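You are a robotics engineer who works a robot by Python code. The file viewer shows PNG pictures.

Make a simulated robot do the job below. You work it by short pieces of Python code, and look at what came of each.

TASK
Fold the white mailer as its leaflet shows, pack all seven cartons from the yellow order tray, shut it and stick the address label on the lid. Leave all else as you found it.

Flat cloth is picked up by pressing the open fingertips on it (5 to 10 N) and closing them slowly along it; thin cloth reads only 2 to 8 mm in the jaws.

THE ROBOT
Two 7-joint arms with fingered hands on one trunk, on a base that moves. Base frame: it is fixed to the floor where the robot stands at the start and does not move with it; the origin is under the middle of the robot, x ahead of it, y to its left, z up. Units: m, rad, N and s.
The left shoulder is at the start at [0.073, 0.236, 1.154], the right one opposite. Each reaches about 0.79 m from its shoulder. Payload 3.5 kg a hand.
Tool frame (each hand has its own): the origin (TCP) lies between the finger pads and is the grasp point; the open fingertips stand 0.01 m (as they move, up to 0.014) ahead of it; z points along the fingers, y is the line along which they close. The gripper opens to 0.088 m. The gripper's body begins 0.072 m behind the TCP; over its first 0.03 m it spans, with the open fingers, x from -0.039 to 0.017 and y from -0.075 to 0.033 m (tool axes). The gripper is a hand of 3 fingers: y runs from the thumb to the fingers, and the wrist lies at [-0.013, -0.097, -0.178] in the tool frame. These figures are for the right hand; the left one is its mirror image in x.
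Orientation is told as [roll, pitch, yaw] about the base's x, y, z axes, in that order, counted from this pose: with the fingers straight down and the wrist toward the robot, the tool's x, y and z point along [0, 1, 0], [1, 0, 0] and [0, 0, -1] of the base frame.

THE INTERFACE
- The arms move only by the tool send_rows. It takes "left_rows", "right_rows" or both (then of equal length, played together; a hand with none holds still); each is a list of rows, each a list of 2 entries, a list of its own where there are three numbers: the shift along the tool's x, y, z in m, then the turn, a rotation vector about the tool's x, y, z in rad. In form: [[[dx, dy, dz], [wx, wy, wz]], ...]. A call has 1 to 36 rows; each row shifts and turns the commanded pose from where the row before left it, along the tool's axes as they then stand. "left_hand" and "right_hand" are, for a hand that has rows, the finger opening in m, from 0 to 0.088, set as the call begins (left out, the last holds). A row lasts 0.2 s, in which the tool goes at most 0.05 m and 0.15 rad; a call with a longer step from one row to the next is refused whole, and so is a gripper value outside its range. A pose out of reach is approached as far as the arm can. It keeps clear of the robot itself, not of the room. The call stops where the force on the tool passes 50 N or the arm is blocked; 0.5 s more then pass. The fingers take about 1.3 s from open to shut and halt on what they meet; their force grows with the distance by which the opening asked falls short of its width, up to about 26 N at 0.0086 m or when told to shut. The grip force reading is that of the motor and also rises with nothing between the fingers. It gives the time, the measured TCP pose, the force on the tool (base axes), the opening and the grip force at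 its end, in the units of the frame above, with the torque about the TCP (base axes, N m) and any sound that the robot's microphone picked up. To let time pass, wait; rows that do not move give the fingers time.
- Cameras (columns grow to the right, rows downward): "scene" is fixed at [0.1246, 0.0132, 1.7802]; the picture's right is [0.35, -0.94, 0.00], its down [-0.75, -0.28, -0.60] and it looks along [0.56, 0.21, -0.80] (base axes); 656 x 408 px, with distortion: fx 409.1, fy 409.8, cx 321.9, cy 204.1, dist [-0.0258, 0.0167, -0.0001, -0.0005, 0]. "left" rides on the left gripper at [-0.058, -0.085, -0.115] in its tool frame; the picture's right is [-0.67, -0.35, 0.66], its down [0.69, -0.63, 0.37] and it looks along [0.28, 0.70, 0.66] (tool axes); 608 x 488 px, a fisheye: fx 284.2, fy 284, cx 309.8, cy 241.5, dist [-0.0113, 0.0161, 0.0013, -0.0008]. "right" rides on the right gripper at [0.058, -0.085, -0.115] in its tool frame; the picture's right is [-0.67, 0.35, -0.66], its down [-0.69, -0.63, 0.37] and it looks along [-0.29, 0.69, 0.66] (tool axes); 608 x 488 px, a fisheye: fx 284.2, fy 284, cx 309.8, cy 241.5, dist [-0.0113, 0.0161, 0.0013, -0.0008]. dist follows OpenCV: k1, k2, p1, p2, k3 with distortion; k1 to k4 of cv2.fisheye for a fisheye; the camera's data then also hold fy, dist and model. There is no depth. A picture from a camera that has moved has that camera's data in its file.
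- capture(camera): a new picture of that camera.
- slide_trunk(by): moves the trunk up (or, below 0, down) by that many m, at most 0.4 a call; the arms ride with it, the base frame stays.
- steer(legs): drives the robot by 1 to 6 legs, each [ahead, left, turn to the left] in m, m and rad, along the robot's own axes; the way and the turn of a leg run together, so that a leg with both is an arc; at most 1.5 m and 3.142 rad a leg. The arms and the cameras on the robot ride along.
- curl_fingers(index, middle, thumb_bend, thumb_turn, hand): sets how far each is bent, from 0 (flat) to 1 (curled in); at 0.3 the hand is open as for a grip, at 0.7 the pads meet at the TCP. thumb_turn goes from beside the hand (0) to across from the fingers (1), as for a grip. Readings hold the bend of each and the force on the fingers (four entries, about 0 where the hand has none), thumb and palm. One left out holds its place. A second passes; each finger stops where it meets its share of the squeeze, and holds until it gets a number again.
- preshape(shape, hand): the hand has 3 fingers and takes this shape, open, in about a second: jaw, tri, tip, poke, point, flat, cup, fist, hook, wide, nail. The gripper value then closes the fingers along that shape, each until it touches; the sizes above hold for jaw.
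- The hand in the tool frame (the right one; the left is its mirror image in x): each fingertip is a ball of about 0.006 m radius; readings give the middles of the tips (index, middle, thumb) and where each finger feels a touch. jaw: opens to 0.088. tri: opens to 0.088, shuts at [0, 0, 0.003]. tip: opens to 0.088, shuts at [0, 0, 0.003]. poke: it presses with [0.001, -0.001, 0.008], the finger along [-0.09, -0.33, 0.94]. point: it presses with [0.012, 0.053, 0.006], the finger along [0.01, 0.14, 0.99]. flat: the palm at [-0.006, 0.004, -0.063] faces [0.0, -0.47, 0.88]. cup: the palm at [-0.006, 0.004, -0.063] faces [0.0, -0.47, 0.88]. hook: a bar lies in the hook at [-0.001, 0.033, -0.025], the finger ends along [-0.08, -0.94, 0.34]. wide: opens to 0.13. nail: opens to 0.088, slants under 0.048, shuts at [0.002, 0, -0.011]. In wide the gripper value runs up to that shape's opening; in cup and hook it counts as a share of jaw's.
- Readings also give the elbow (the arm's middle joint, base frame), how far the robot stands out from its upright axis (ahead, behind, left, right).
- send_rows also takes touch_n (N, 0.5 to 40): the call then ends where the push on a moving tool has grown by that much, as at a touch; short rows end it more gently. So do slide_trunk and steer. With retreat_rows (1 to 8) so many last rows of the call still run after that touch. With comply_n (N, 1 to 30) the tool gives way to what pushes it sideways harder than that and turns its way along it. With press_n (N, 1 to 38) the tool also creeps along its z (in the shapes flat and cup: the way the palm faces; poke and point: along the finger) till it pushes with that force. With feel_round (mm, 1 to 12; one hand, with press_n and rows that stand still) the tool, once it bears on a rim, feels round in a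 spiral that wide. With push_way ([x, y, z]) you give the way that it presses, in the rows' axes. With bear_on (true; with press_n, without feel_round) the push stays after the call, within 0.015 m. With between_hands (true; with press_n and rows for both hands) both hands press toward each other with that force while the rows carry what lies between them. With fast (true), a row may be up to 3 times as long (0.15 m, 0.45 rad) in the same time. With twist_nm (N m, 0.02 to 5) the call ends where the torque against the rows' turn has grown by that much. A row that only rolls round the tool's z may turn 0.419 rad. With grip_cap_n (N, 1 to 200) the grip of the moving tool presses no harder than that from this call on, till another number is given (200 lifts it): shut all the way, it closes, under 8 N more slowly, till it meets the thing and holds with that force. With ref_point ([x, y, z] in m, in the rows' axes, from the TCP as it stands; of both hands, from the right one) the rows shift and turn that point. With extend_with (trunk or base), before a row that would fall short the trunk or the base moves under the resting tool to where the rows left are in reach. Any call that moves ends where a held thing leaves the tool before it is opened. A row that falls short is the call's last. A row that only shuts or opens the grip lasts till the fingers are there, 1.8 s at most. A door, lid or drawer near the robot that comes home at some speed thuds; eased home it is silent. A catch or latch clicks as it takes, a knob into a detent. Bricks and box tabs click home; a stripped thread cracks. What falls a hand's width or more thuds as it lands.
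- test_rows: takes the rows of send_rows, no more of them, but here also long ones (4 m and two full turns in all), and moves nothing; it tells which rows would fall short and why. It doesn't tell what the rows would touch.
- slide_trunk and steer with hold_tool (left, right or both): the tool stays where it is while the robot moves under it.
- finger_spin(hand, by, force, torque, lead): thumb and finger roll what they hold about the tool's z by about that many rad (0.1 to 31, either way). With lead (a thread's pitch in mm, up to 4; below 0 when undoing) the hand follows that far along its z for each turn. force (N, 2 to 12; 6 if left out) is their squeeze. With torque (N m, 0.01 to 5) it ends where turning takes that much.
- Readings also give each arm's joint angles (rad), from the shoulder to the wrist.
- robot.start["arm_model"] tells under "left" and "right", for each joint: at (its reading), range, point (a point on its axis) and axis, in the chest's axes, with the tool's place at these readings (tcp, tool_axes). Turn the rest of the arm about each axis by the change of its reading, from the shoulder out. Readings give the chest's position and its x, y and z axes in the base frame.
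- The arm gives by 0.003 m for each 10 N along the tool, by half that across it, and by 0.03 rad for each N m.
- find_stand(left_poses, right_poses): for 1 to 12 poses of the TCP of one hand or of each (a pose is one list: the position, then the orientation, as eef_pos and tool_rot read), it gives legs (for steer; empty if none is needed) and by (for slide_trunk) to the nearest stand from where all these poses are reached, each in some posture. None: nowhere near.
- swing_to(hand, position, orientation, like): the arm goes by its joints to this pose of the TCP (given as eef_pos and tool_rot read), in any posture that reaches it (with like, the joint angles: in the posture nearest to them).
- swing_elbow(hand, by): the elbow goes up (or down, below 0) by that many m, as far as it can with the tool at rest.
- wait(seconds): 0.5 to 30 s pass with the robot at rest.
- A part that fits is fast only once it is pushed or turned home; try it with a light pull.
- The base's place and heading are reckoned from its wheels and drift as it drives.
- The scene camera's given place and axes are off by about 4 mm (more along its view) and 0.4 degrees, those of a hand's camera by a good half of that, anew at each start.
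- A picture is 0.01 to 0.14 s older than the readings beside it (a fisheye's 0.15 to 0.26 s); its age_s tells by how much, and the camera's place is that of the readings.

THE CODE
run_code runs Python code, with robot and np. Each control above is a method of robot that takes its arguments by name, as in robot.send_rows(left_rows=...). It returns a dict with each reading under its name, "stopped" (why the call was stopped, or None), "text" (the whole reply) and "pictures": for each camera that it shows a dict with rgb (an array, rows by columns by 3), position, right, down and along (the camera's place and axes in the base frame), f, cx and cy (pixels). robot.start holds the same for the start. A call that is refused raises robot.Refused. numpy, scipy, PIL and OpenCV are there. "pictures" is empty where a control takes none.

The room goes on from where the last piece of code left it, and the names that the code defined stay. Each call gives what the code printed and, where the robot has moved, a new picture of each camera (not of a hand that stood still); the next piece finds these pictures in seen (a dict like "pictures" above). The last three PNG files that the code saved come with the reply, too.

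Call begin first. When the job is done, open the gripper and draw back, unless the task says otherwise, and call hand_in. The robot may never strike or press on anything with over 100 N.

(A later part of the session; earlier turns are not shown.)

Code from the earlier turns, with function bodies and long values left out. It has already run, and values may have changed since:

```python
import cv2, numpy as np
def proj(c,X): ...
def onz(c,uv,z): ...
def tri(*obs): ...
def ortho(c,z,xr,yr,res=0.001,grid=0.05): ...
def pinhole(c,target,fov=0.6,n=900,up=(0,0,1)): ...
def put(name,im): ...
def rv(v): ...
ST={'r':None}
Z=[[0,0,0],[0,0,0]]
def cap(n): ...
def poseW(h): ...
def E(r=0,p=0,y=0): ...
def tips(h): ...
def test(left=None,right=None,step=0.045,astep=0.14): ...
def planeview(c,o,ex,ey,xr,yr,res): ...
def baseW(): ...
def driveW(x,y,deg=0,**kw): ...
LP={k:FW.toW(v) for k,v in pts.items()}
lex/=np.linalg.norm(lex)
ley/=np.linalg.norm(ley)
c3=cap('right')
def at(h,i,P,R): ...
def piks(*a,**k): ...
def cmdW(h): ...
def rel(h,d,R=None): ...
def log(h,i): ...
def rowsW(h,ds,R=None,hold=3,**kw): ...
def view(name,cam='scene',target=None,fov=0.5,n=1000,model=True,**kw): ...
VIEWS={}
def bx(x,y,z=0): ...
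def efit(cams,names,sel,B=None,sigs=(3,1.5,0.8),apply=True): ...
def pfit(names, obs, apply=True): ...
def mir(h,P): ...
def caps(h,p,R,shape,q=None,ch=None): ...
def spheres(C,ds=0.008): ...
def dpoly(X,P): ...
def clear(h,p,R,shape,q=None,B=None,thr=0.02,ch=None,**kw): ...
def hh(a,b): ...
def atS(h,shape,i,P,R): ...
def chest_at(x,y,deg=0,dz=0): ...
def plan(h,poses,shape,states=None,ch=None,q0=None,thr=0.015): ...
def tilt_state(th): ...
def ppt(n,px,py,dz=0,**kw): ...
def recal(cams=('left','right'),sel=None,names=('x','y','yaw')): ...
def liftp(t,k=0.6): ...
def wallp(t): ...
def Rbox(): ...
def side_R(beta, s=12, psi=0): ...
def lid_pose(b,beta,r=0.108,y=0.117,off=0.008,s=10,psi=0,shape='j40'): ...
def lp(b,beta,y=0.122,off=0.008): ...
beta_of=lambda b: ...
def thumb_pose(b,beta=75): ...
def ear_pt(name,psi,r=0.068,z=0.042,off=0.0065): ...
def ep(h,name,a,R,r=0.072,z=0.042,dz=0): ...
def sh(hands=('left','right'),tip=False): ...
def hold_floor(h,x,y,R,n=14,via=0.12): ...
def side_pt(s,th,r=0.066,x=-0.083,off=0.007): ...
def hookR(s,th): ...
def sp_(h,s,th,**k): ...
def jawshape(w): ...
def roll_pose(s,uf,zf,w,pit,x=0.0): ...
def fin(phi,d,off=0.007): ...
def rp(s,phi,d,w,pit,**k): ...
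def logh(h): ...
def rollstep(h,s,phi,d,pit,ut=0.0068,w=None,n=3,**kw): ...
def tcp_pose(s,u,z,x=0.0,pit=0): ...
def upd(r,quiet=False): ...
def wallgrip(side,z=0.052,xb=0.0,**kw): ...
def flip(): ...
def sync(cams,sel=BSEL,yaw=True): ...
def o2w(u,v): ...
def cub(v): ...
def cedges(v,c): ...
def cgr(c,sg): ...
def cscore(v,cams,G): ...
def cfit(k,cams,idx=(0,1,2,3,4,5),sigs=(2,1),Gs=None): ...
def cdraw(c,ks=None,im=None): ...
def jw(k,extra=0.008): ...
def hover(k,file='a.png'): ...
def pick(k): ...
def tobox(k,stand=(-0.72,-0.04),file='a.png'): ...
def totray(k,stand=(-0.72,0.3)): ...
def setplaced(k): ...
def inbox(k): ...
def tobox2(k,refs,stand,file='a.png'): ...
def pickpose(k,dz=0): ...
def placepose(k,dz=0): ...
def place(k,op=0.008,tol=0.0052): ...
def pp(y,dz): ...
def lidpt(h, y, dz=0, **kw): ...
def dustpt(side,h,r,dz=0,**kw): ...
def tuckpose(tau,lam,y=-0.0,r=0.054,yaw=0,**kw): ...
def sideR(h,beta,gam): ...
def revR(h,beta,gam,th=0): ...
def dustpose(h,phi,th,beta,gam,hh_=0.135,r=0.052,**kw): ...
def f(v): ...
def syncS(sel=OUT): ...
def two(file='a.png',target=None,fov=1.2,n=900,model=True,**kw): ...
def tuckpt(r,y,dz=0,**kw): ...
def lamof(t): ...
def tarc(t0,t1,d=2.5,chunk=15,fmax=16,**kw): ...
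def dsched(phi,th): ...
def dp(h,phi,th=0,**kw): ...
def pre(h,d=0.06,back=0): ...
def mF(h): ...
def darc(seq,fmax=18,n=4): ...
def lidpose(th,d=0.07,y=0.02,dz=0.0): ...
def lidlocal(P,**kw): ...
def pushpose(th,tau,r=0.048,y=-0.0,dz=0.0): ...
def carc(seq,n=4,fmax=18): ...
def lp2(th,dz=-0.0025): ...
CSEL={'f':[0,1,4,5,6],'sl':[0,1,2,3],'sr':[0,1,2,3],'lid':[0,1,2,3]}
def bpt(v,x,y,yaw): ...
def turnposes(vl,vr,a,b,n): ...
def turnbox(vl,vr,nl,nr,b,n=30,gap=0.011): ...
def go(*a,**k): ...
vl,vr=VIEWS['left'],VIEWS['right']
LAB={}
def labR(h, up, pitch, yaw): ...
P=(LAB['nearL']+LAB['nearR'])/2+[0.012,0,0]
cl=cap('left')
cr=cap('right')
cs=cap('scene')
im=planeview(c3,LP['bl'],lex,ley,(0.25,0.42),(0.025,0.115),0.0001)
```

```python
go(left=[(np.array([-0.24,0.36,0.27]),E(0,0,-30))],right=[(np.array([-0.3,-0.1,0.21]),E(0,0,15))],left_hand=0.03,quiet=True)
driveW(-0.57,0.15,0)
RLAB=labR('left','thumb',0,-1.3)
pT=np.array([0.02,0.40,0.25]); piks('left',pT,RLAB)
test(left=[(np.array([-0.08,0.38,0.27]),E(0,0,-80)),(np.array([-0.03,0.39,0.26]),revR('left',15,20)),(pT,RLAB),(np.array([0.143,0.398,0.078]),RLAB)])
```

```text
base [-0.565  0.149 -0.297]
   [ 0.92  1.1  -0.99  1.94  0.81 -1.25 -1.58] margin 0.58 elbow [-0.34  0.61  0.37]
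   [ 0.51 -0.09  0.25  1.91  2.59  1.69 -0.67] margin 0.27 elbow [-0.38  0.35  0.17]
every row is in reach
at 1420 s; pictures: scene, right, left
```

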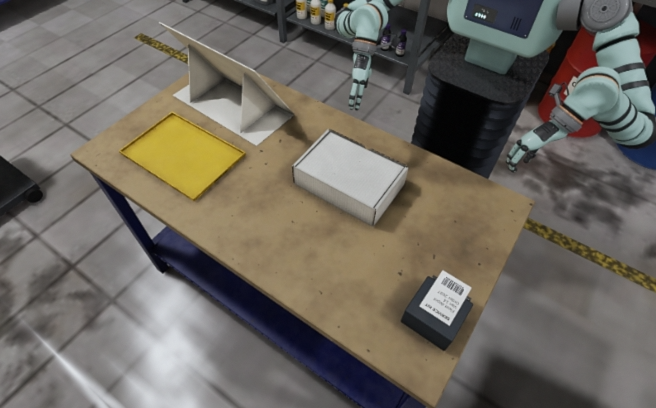

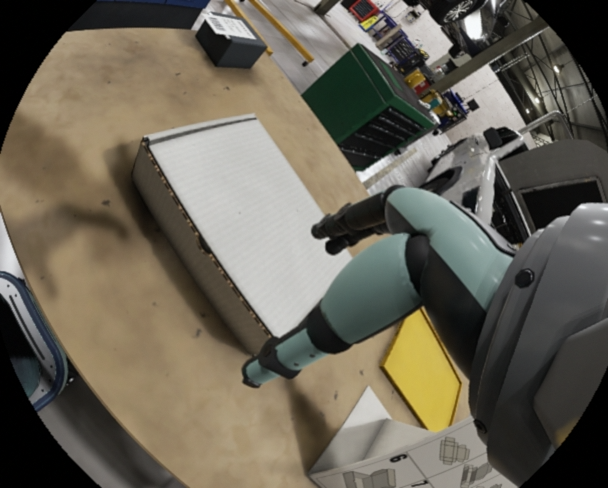

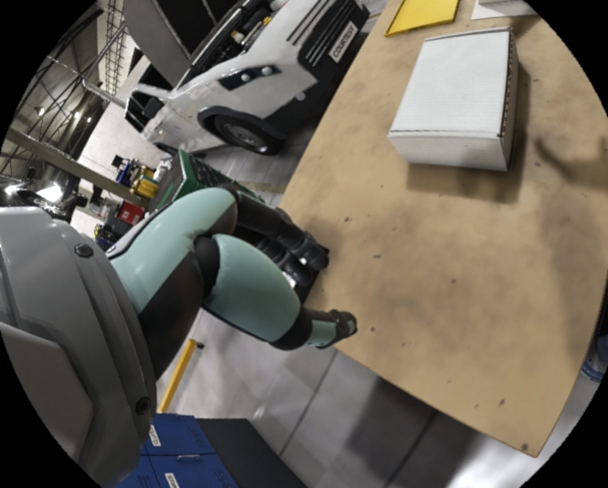

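```python
import inspect
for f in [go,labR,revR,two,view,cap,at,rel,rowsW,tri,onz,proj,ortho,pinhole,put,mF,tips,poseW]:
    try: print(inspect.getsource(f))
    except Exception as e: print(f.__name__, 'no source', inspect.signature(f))
sh(['left','right'])
print(baseW())
print(LAB)
c=cap('scene')
from PIL import Image
Image.fromarray(c['rgb']).resize((1312,816),Image.LANCZOS).save('s.png')
```

```text
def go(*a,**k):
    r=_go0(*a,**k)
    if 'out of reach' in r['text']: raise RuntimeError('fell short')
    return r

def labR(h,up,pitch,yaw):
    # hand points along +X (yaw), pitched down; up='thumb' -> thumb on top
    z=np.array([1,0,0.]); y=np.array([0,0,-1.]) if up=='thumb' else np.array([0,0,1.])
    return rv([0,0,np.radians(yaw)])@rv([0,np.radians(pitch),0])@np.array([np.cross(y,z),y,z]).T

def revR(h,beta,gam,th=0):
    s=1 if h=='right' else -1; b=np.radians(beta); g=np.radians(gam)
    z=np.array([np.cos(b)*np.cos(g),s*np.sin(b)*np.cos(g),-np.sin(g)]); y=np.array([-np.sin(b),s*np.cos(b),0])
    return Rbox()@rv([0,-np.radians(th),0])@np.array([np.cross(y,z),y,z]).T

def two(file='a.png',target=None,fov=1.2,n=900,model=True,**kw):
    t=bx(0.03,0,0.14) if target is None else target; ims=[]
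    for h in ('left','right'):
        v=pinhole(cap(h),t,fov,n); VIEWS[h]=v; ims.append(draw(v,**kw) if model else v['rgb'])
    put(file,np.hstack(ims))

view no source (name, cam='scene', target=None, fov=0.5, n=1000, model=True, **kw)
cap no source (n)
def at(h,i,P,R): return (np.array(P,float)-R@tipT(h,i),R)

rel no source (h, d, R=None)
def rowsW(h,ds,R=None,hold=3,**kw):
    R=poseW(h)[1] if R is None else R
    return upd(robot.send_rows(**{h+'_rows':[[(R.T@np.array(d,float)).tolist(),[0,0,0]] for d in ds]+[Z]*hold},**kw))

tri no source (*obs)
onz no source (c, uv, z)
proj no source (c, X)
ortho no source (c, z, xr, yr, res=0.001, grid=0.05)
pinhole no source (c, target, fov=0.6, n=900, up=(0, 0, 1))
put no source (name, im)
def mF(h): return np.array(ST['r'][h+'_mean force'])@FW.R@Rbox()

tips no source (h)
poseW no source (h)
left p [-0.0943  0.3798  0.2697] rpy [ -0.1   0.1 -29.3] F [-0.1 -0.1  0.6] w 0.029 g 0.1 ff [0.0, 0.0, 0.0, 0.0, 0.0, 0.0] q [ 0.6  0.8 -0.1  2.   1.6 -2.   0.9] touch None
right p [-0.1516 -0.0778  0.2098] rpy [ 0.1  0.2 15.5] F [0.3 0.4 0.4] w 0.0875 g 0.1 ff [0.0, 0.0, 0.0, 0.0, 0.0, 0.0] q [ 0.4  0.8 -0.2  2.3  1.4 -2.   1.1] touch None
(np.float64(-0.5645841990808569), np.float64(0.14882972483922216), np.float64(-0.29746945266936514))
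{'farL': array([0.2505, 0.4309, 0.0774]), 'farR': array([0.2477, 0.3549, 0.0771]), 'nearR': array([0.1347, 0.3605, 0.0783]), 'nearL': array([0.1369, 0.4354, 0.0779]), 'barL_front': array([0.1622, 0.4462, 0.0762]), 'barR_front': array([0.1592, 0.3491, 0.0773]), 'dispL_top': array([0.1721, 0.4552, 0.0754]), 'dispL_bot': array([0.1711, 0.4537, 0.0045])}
at 1420 s; pictures: s.png
```

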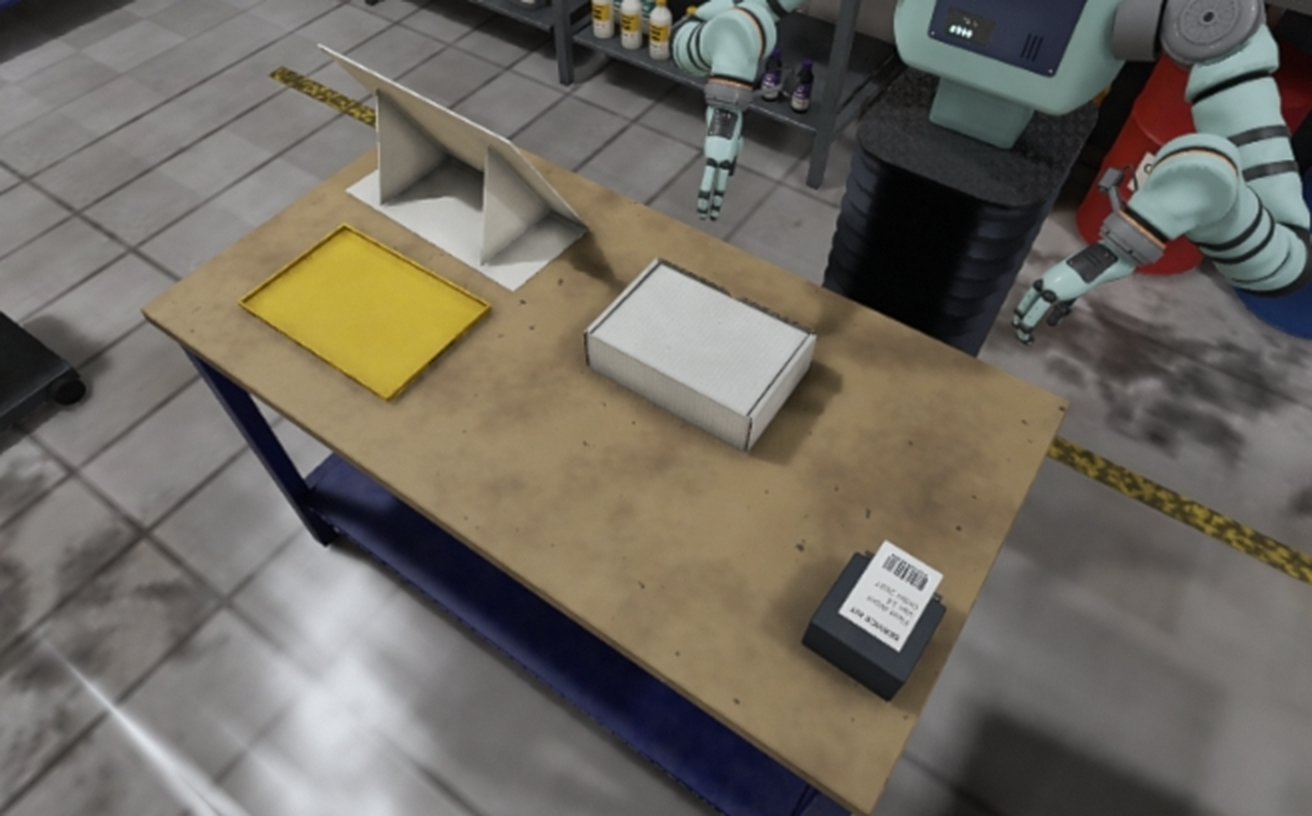

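```python
r=test(left=[((-0.08,0.38,0.27),E(0,0,-80)),((-0.03,0.39,0.26),revR('left',15,20)),(pT,RLAB),((0.143,0.398,0.078),RLAB)])
go(left=[((-0.08,0.38,0.27),E(0,0,-80))],quiet=True); sh(['left'])
go(left=[((-0.03,0.39,0.26),revR('left',15,20))],quiet=True); sh(['left'])
go(left=[(pT,RLAB)],quiet=True); sh(['left'])
```

```text
every row is in reach
left p [-0.0782  0.3791  0.2715] rpy [ -0.2  -0.1 -80. ] F [ 0.1 -0.2  0.4] w 0.029 g 0.0 ff [0.0, 0.0, 0.0, 0.0, 0.0, 0.0] q [ 0.8  0.7 -0.1  1.6  2.2 -2.2 -0. ] touch None
left p [-0.029   0.387   0.2601] rpy [  70.1    0.1 -103.9] F [-0.5  0.4 -0.9] w 0.029 g 0.1 ff [0.0, 0.1, 0.1, 0.0, 0.0, 0.0] q [ 0.4  0.2  0.4  1.8  1.7 -1.8 -1.6] touch None
left p [0.0201 0.3997 0.25  ] rpy [  63.7   90.  -117.5] F [-0.5 -0.1 -0.3] w 0.029 g 0.0 ff [0.0, 0.1, 0.0, 0.0, 0.1, 0.0] q [ 0.5  0.3 -0.1  1.9  0.7 -1.6 -2.3] touch None
at 1429 s; pictures: scene, left
```

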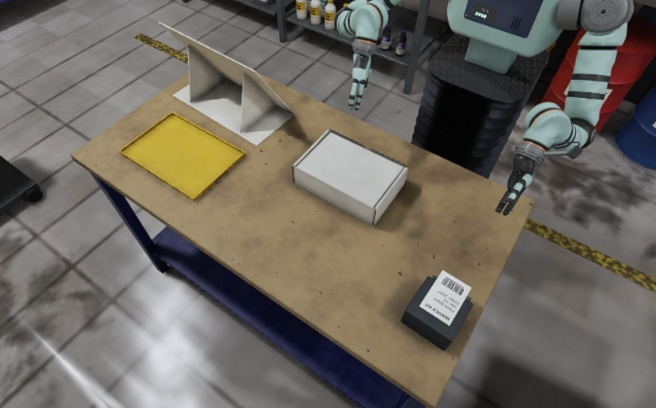

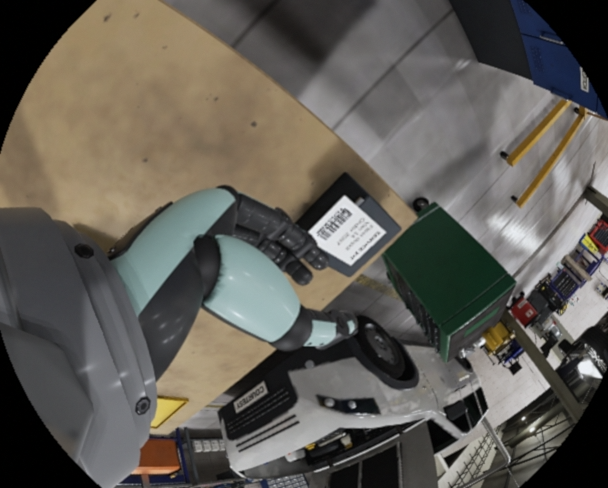

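```python
LV=[cap('left')]
go(left=[((0.07,0.44,0.15),RLAB)],quiet=True); robot.wait(seconds=0.5); LV.append(cap('left')); sh(['left'])
go(left=[((0.07,0.398,0.085),RLAB)],quiet=True); robot.wait(seconds=0.5); LV.append(cap('left')); sh(['left'])
import cv2
PV=[pinhole(c,(0.19,0.397,0.077),f,800) for c,f in zip(LV,(0.55,0.75,0.9))]
def mark(v,pts):
    im=np.ascontiguousarray(v['rgb']).copy()
    for k,p in pts.items():
        u=np.array(proj(v,np.array(p))).ravel()
        cv2.circle(im,(int(round(u[0])),int(round(u[1]))),3,(255,0,0),-1)
    return im
for i,v in enumerate(PV): put(f'l{i}.png',mark(v,LAB))
print(tips('left'))
```

```text
left p [0.0699 0.4394 0.149 ] rpy [-79.4  89.9  99.5] F [0.1 0.2 0.6] w 0.029 g 0.0 ff [0.0, 0.0, 0.0, 0.1, 0.0, 0.0] q [ 0.5  0.4 -0.1  1.5  0.5 -1.1 -2.6] touch None
left p [0.0707 0.3987 0.0836] rpy [  75.1   90.  -106. ] F [-0.   0.5  0.2] w 0.029 g 0.1 ff [0.0, 0.0, 0.0, 0.0, 0.0, 0.0] q [ 0.5  0.3 -0.2  1.3  0.3 -0.9 -2.5] touch None
[[0.074  0.4035 0.0622]
 [0.0739 0.3896 0.0625]
 [0.0726 0.3991 0.1053]]
at 1433 s; pictures: scene, left, l0.png, l1.png, l2.png
```

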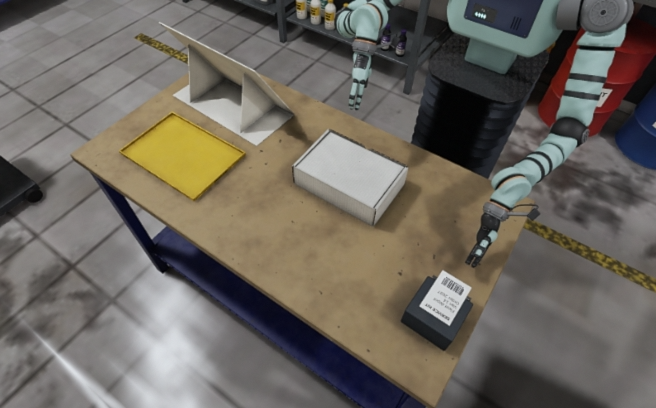

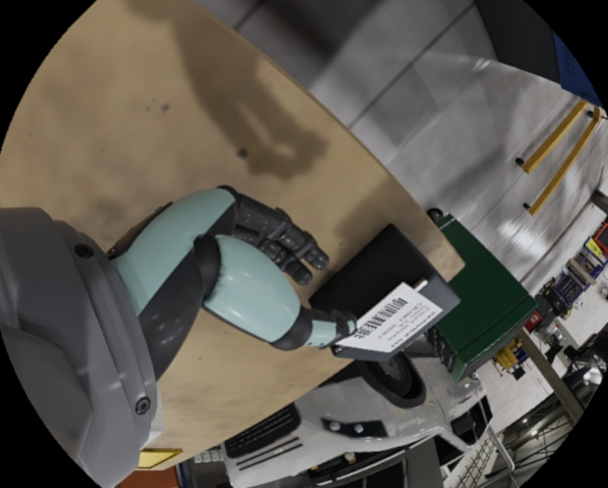

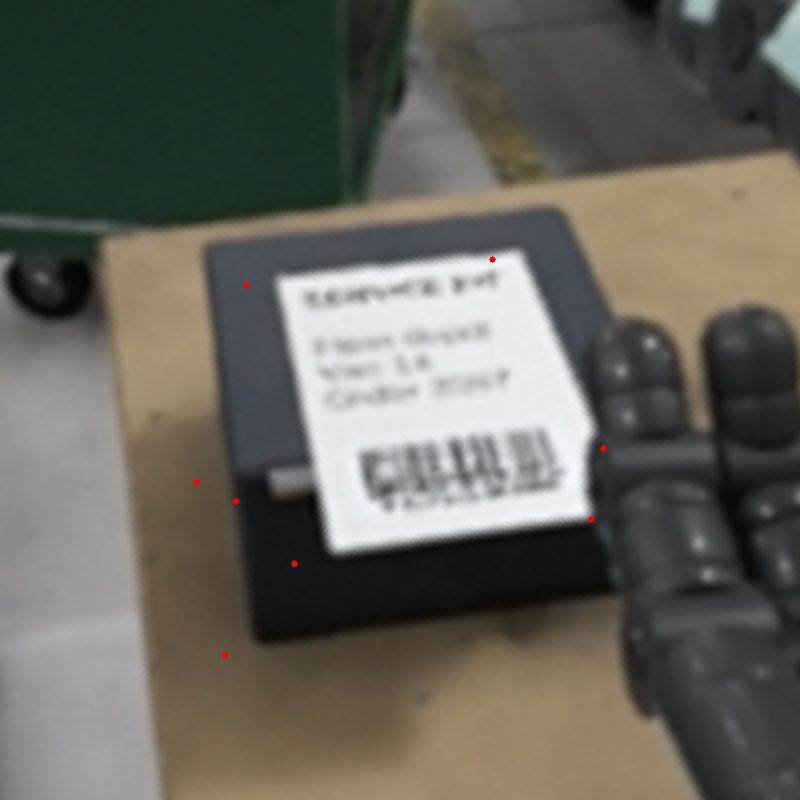

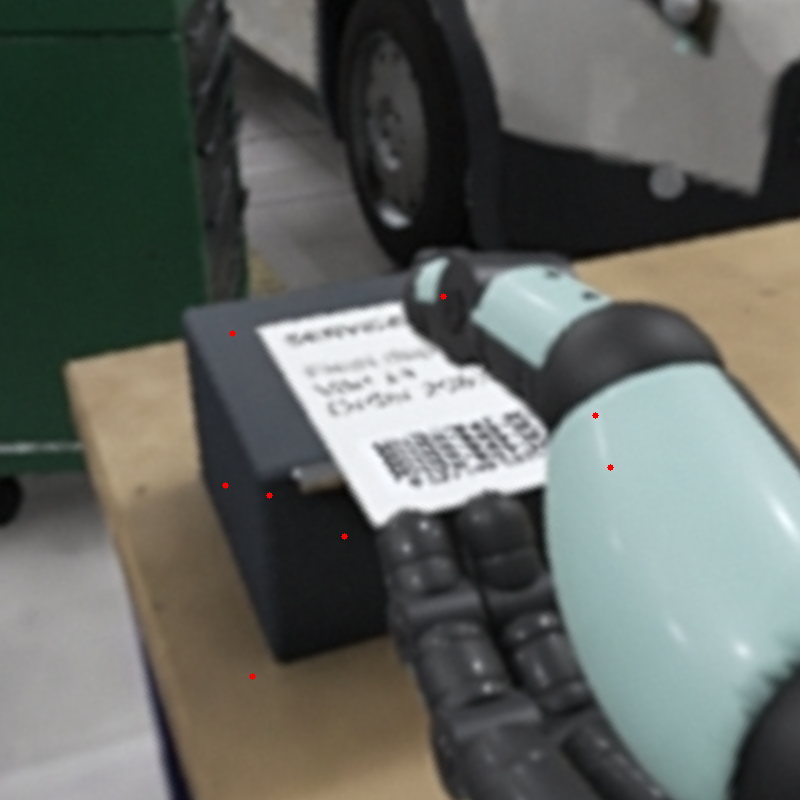

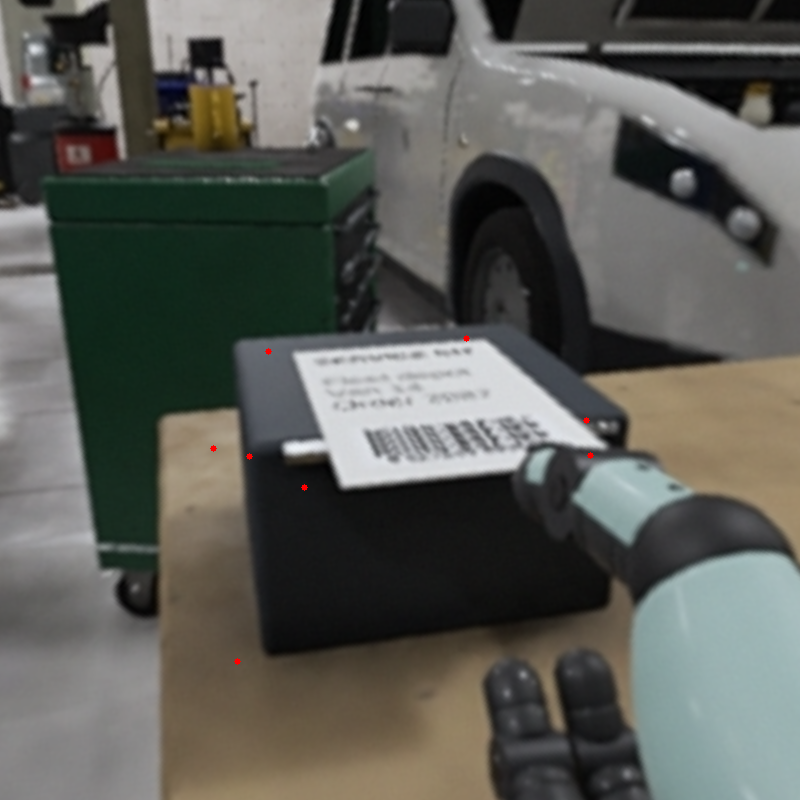

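```python
obs={'farL':[(0,(277,277)),(1,(256,326)),(2,(293,352))],
'farR':[(0,(522,250)),(2,(489,339))],
'nearL':[(0,(329,553)),(1,(378,528)),(2,(340,489))],
'barL_front':[(0,(272,490)),(1,(300,484)),(2,(286,458))],
'dispL_bot':[(0,(257,644)),(1,(282,662)),(2,(267,655))]}
LAB2={}
for k,o in obs.items():
    res=tri(*[(PV[i],uv) for i,uv in o]); print(k,res)
    LAB2[k]=np.array(res[0] if isinstance(res,tuple) else res)
for k,o in obs.items():
    print(k,[np.round(onz(PV[i],uv,0.0777),4) for i,uv in o])
print('near edge',[np.round(onz(PV[0],uv,0.0777),4) for uv in [(329,553),(585,519)]],[np.round(onz(PV[2],uv,0.0777),4) for uv in [(340,489),(512,472)]])
print('right edge',[np.round(onz(PV[2],uv,0.0777),4) for uv in [(489,339),(606,447)]])
```

```text
farL (array([0.2571, 0.4208, 0.0742]), [0.7, 1.0, 0.4])
farR (array([0.254 , 0.3431, 0.074 ]), [0.5, 0.4])
nearL (array([0.1403, 0.4257, 0.0748]), [2.2, 2.8, 1.7])
barL_front (array([0.169 , 0.4358, 0.0715]), [1.2, 1.5, 0.9])
dispL_bot (array([0.1746, 0.4438, 0.0024]), [0.4, 1.8, 1.8])
farL [array([0.2521, 0.4213, 0.0777]), array([0.2513, 0.4225, 0.0777]), array([0.2457, 0.4222, 0.0777])]
farR [array([0.2492, 0.3448, 0.0777]), array([0.2424, 0.3475, 0.0777])]
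nearL [array([0.1383, 0.4264, 0.0777]), array([0.1367, 0.4264, 0.0777]), array([0.134 , 0.4272, 0.0777])]
barL_front [array([0.1627, 0.4367, 0.0777]), array([0.1615, 0.438 , 0.0777]), array([0.1551, 0.4373, 0.0777])]
dispL_bot [array([0.1143, 0.4476, 0.0777]), array([0.1042, 0.4617, 0.0777]), array([0.0763, 0.4515, 0.0777])]
near edge [array([0.1383, 0.4264, 0.0777]), array([0.1354, 0.3618, 0.0777])] [array([0.134 , 0.4272, 0.0777]), array([0.1319, 0.3836, 0.0777])]
right edge [array([0.2424, 0.3475, 0.0777]), array([0.1395, 0.3533, 0.0777])]
at 1433 s; pictures: none, as the robot has not moved
```

```python
RLAB=labR('left','thumb',0,-2.4)
go(left=[((0.11,0.388,0.0755),RLAB)],quiet=True); sh(['left'])
r=go(left=[((0.148,0.3865,0.0755),RLAB)],step=0.005,touch_n=3,quiet=True); print(r['stopped']); sh(['left']); print(tips('left'))
c=cap('left'); v=pinhole(c,(0.16,0.387,0.075),0.7,900); put('a.png',mark(v,LAB2))
s=cap('scene'); v=pinhole(s,(0.16,0.387,0.075),0.25,900); put('b.png',v['rgb'])
```

```text
left p [0.1115 0.3881 0.0748] rpy [-166.3   89.8   11.3] F [ 0.3  0.5 -1.1] w 0.029 g 0.0 ff [0.1, 0.1, 0.0, 0.0, 0.0, 0.1] q [ 0.6  0.3 -0.3  1.1  0.3 -0.8 -2.6] touch None
None
left p [0.1483 0.387  0.0737] rpy [-159.6   89.8   17.9] F [0. 0. 0.] w 0.029 g 0.0 ff [0.0, 0.0, 0.0, 0.0, 0.1, 0.1] q [ 0.8  0.3 -0.3  0.8  0.4 -0.6 -2.6] touch None
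[[0.1517 0.3917 0.0523]
 [0.1513 0.3778 0.0526]
 [0.1501 0.3874 0.0954]]
at 1436 s; pictures: scene, left, a.png, b.png
```

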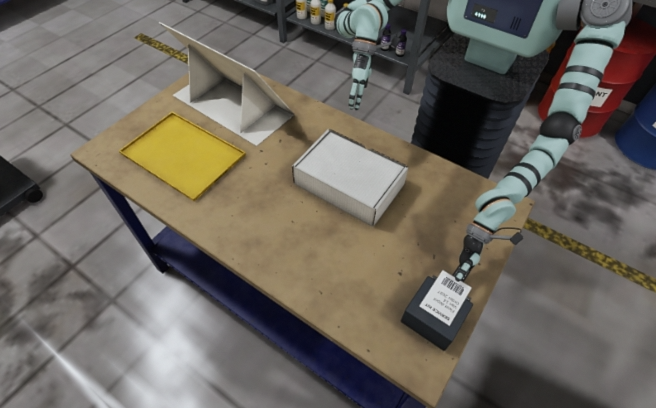

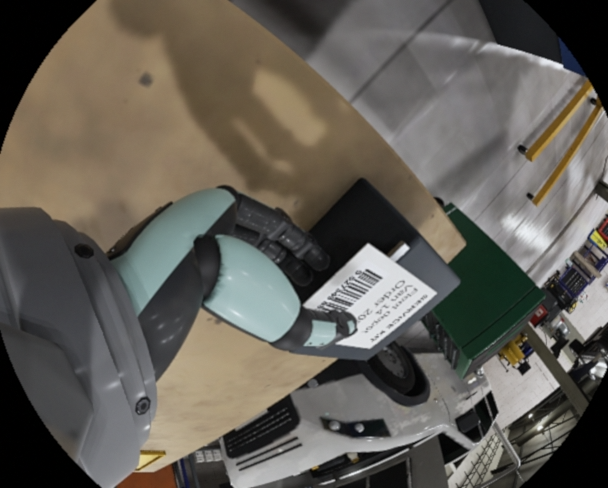

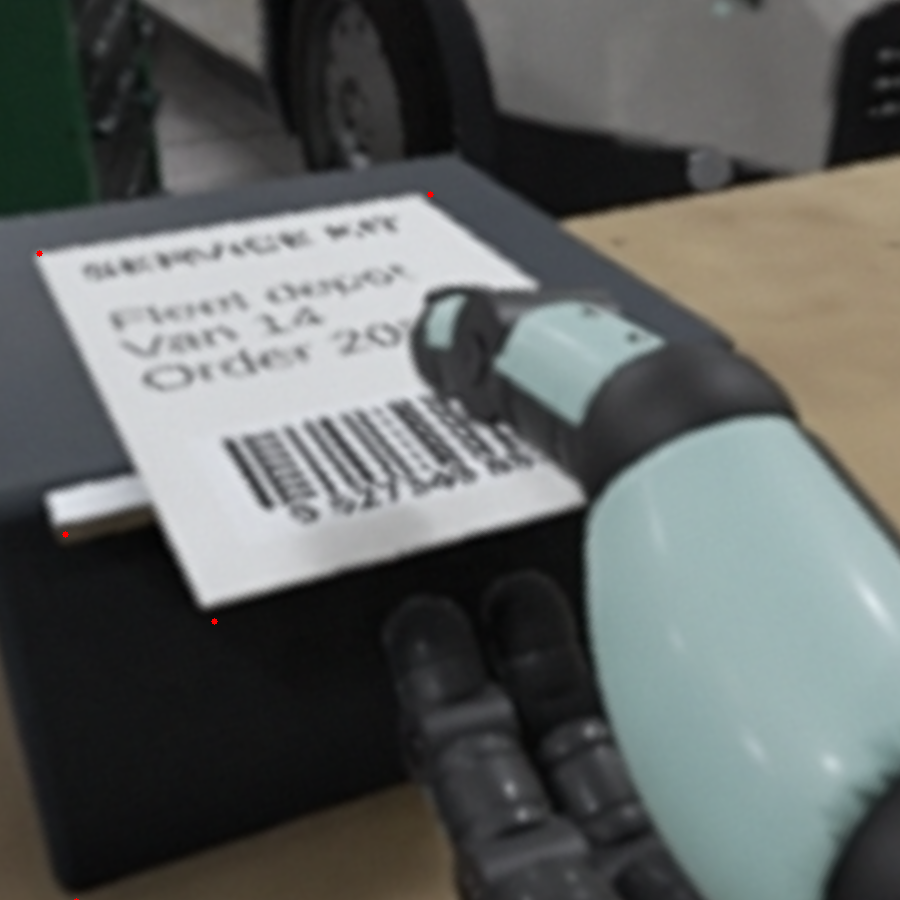

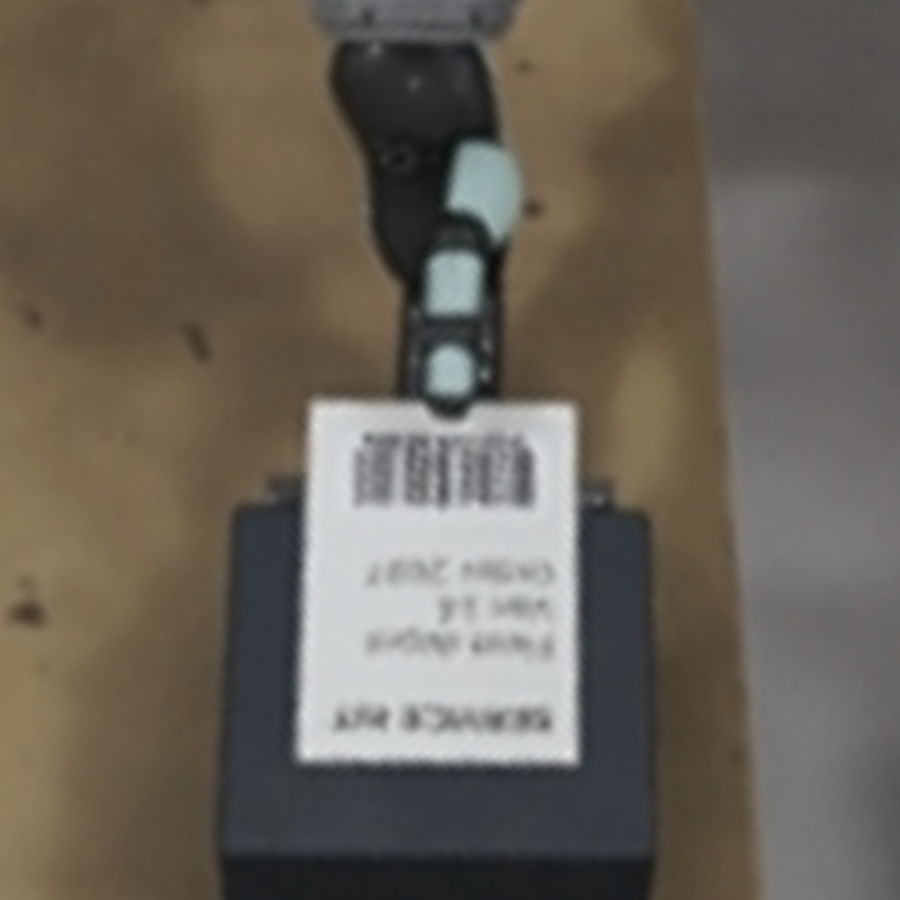

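```python
PV.append(pinhole(c,(0.16,0.387,0.075),0.7,900))
obs['farL'].append((3,(36,255))); obs['farR'].append((3,(427,195))); obs['nearL'].append((3,(202,608))); obs['barL_front'].append((3,(57,533)))
for k,o in obs.items():
    res=tri(*[(PV[i],uv) for i,uv in o]); print(k,res)
    LAB2[k]=np.array(res[0])
for k in ['farL','nearL']:
    o=obs[k]
    print(k,tri(*[(PV[i],uv) for i,uv in o if i in (0,3)]),tri(*[(PV[i],uv) for i,uv in o if i in (1,3)]),tri(*[(PV[i],uv) for i,uv in o if i in (2,3)]))
print([np.round(v['position'],3) for v in PV])
print(cmdW('left')[0],poseW('left')[0])
```

```text
farL (array([0.2572, 0.4209, 0.0741]), [0.8, 1.1, 0.6, 2.4])
farR (array([0.2547, 0.343 , 0.0736]), [0.2, 1.0, 1.7])
nearL (array([0.1404, 0.426 , 0.0752]), [0.5, 4.2, 3.0, 12.9])
barL_front (array([0.1686, 0.4361, 0.0719]), [0.6, 1.6, 1.9, 5.6])
dispL_bot (array([0.1746, 0.4438, 0.0024]), [0.4, 1.8, 1.8])
farL (array([0.2572, 0.421 , 0.0739]), [0.9, 1.7]) (array([0.2579, 0.421 , 0.0739]), [1.0, 1.8]) (array([0.2559, 0.4212, 0.0745]), [0.8, 1.7])
nearL (array([0.1377, 0.427 , 0.0787]), [2.0, 4.8]) (array([0.1284, 0.4297, 0.0856]), [2.3, 5.6]) (array([0.1495, 0.4245, 0.0697]), [0.7, 1.7])
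[array([-0.093,  0.461,  0.336]), array([-0.044,  0.5  ,  0.235]), array([-0.042,  0.46 ,  0.169]), array([0.036, 0.451, 0.159])]
[0.1476 0.3862 0.0753] [0.1483 0.387  0.0737]
at 1436 s; pictures: scene
```

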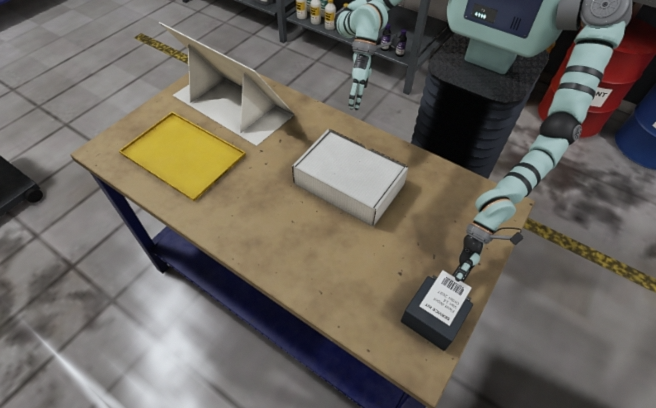

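```python
r=rowsW('left',[(0.002,0,0.0005)],hold=2); sh(['left'])
r=upd(robot.send_rows(left_rows=[Z]*12,left_hand=0.0,grip_cap_n=7)); print(r['text']); sh(['left']); print(tips('left'))
c=cap('left'); v=pinhole(c,(0.16,0.387,0.075),0.7,900); put('a.png',mark(v,LAB2))
s=cap('scene'); v=pinhole(s,(0.16,0.387,0.075),0.25,900); put('b.png',v['rgb'])
```

```text
left p [0.1512 0.3872 0.0746] rpy [-149.5   89.8   28.1] F [-0.1 -0.2  0.8] w 0.029 g 0.1 ff [0.0, 0.0, 0.0, 0.1, 0.1, 0.0] q [ 0.8  0.3 -0.3  0.8  0.4 -0.6 -2.6] touch None
time_s: 1440.3
left_eef_pos: [0.6423, -0.1267, 0.8957]
left_tool_rot: [-2.927, 1.567, 3.023]
left_ft_force: [0.0, -0.7, 2.6]
left_mean force: [-0.42, -0.15, 1.96]
left_torque: [0.0, 0.04, -0.02]
left_gripper_width: 0.0
left_grasp_force: 7.5
left_shape: jaw
left_bend: [0.71, 0.71, 0.7, 1.0]
left_finger forces: [3.4, 1.2, 0.0, 0.1, 7.6, 0.0]
left_fingertips: [[-0.0051, 0.0046, 0.0025], [0.0102, 0.004, 0.0026], [-0.0004, -0.0055, 0.0028]]
left_touch: [[-0.0058, -0.0004, 0.0031], [0.0106, 0.0005, 0.0017], [-0.0002, -0.0003, 0.0025]]
left_joint angles: [0.791, 0.274, -0.304, 0.768, 0.358, -0.606, -2.642]
left_elbow: [1.0659, -0.2994, 1.0588]
right_eef_pos: [1.0649, 0.2338, 1.0294]
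right_tool_rot: [0.001, 0.001, 3.121]
right_ft_force: [1.0, 0.2, -0.3]
right_mean force: [0.09, -0.11, 0.07]
right_torque: [0.02, -0.02, 0.0]
right_gripper_width: 0.0875
right_grasp_force: 0.1
right_shape: jaw
right_bend: [0.3, 0.3, 0.3, 0.97]
right_finger forces: [0.0, 0.0, 0.0, 0.0, 0.0, 0.0]
right_fingertips: [[0.0048, 0.0489, 0.0016], [-0.0096, 0.0504, 0.0033], [-0.0003, -0.0503, 0.001]]
right_joint angles: [0.396, 0.791, -0.216, 2.274, 1.374, -1.96, 1.145]
right_elbow: [1.3825, 0.3578, 1.0634]
left joints allow a turn about the tool's z of: [0.873, -0.349]
trunk travel left (down, up): [-0.328, 0.126]
robot x, y, heading: [1.3952, -0.1047, 2.845]
stands out: [0.731, 0.254, 0.348, 0.517]
chest position: [1.4128, -0.1096, 1.2531]
chest axes: [[-0.9559, 0.29, -0.046], [-0.2903, -0.9569, 0.0006], [-0.0439, 0.0139, 0.9989]]
left p [0.15   0.3862 0.0757] rpy [-167.7   89.8    9.9] F [-0.2  0.7  2.6] w 0.0 g 7.5 ff [3.4, 1.2, 0.0, 0.1, 7.6, 0.0] q [ 0.8  0.3 -0.3  0.8  0.4 -0.6 -2.6] touch [[-0.0058, -0.0004, 0.0031], [0.0106, 0.0005, 0.0017], [-0.0002, -0.0003, 0.0025]]
[[0.1528 0.3912 0.0711]
 [0.1522 0.3759 0.0717]
 [0.1528 0.3865 0.0812]]
at 1440 s; pictures: scene, left, a.png, b.png
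```

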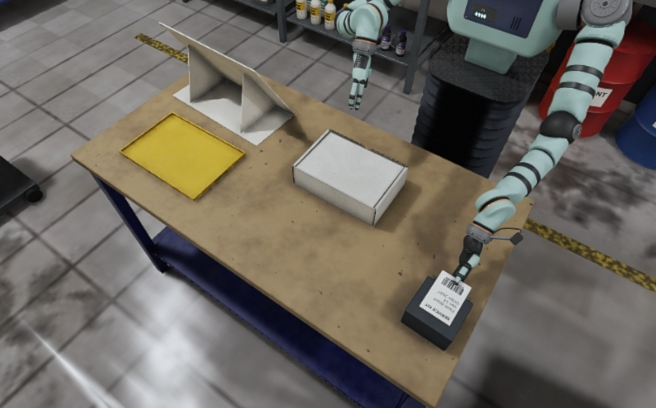

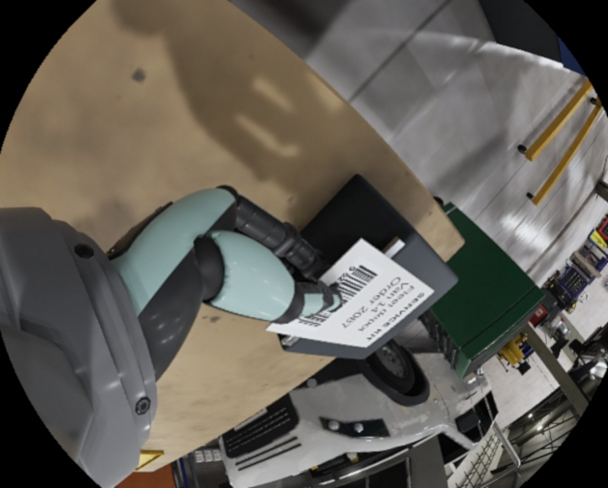

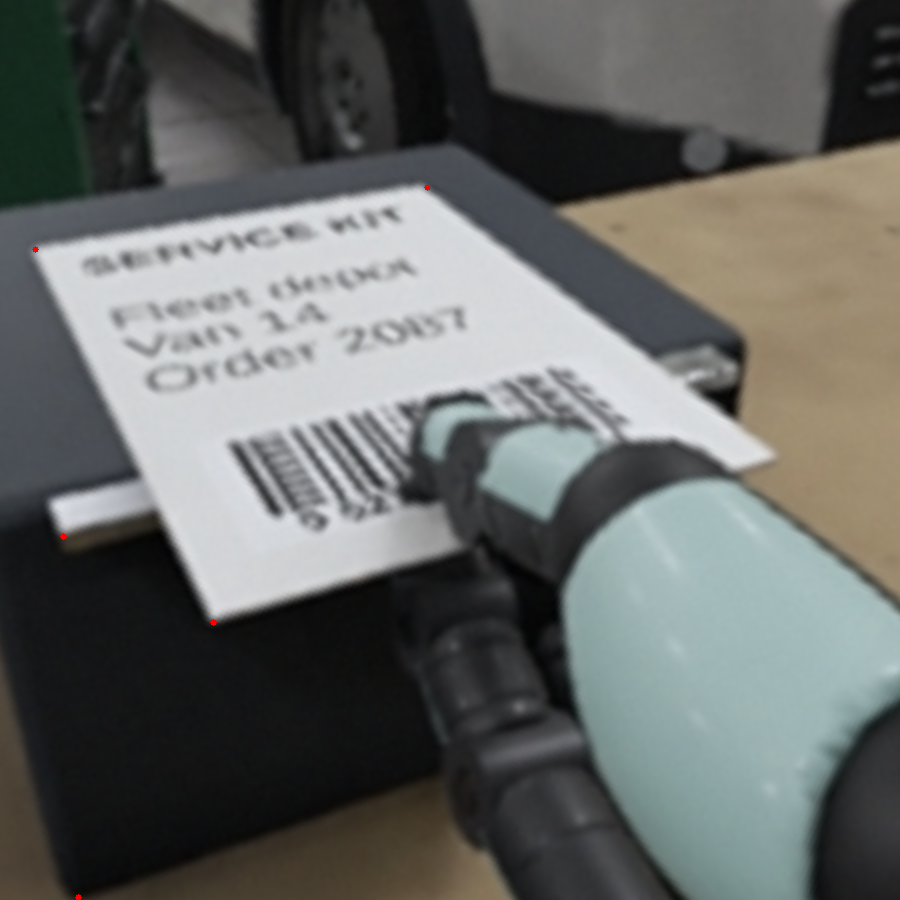

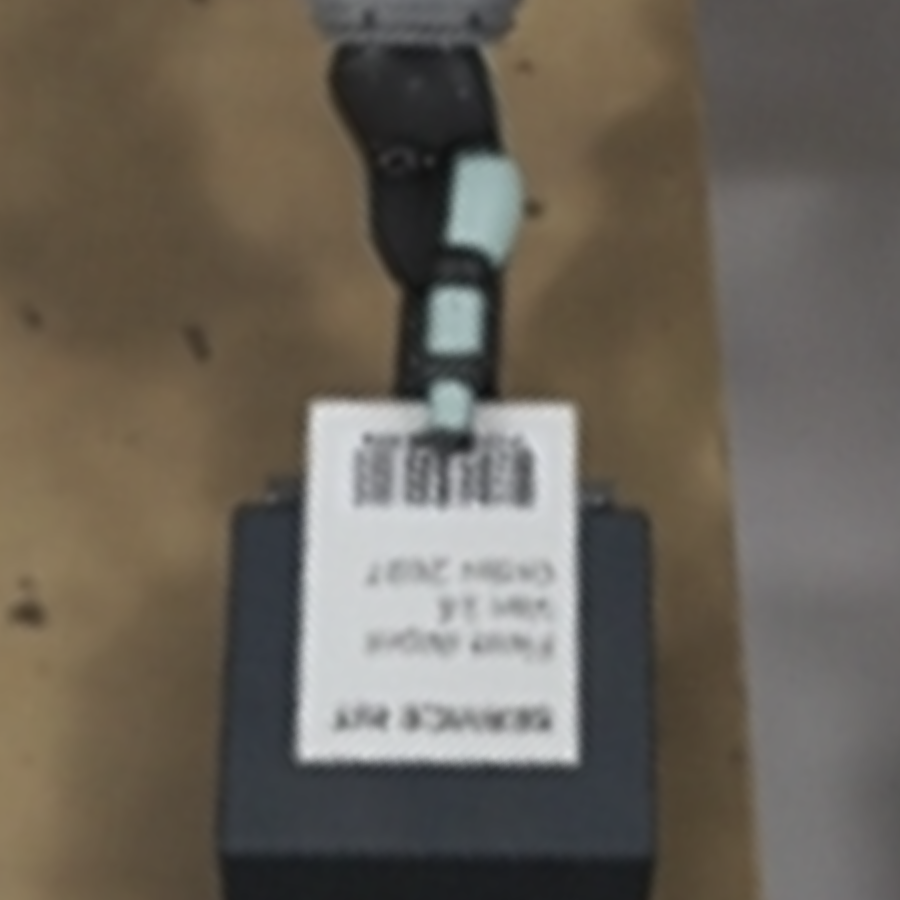

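```python
r=rowsW('left',[(0,0,0.0012)],hold=5,left_hand=0.0,grip_cap_n=18); sh(['left']); print(mF('left'))
d=-RLAB[:,2]
for k in range(4):
    r=rowsW('left',[d*0.001+np.array([0,0,0.0001])]*2,hold=3); print(r['stopped'],np.round(mF('left'),1),[l for l in r['text'].split('\n') if 'sound' in l or 'heard' in l]); sh(['left'])
    if np.linalg.norm(mF('left'))>7: break
c=cap('left'); v=pinhole(c,(0.16,0.387,0.075),0.7,900); put('a.png',mark(v,LAB2))
s=cap('scene'); v=pinhole(s,(0.16,0.387,0.075),0.25,900); put('b.png',v['rgb'])
```

```text
left p [0.1498 0.3877 0.0774] rpy [-151.7   89.8   25.8] F [1.9 2.1 2.5] w 0.0 g 18.0 ff [11.8, 5.5, 0.0, 0.0, 17.7, 0.0] q [ 0.8  0.3 -0.3  0.8  0.4 -0.6 -2.6] touch [[-0.0019, 0.001, 0.0027], [0.0084, 0.0009, 0.0021], [0.0006, -0.0005, 0.0021]]
[1.1946 1.139  2.03  ]
None [ 6.3 -0.4  1.1] []
left p [0.1509 0.3868 0.0757] rpy [-165.6   89.8   12. ] F [ 6.2 -0.4  2.1] w 0.0 g 18.4 ff [9.8, 5.3, 0.0, 0.1, 16.2, 0.1] q [ 0.8  0.3 -0.3  0.8  0.4 -0.6 -2.6] touch [[-0.0056, 0.0015, 0.0031], [0.0095, 0.0006, 0.002], [0.0002, -0.0001, 0.0017]]
None [-0.2  0.   0.3] []
left p [0.146  0.3864 0.0751] rpy [-157.8   89.9   19.9] F [ 1.3 -0.5 -0.2] w 0.0 g 18.0 ff [10.5, 6.4, 0.1, 0.0, 16.9, 0.2] q [ 0.8  0.3 -0.3  0.8  0.4 -0.6 -2.6] touch [[-0.0065, 0.0007, 0.0026], [0.009, 0.0005, 0.0025], [-0.0004, 0.0011, 0.0024]]
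None [-0.2 -0.2  0.2] []
left p [0.1437 0.3858 0.0778] rpy [-148.3   89.8   29.2] F [0.3 0.3 0.2] w 0.0 g 17.8 ff [10.5, 6.3, 0.0, 0.1, 16.8, 0.1] q [ 0.8  0.3 -0.3  0.8  0.4 -0.7 -2.6] touch [[-0.0066, 0.0011, 0.0028], [0.0098, 0.0006, 0.0024], [-0.0002, 0.0019, 0.0018]]
None [ 0.2  0.5 -0.1] []
left p [0.141  0.3867 0.0769] rpy [-150.8   89.8   26.6] F [ 0.1 -1.2 -0.5] w 0.0 g 17.6 ff [10.5, 6.3, 0.0, 0.0, 16.9, 0.0] q [ 0.7  0.3 -0.3  0.9  0.4 -0.7 -2.6] touch [[-0.0056, 0.0006, 0.0032], [0.0101, 0.0011, 0.0017], [-0.0005, 0.0018, 0.0022]]
at 1446 s; pictures: scene, left, a.png, b.png
```

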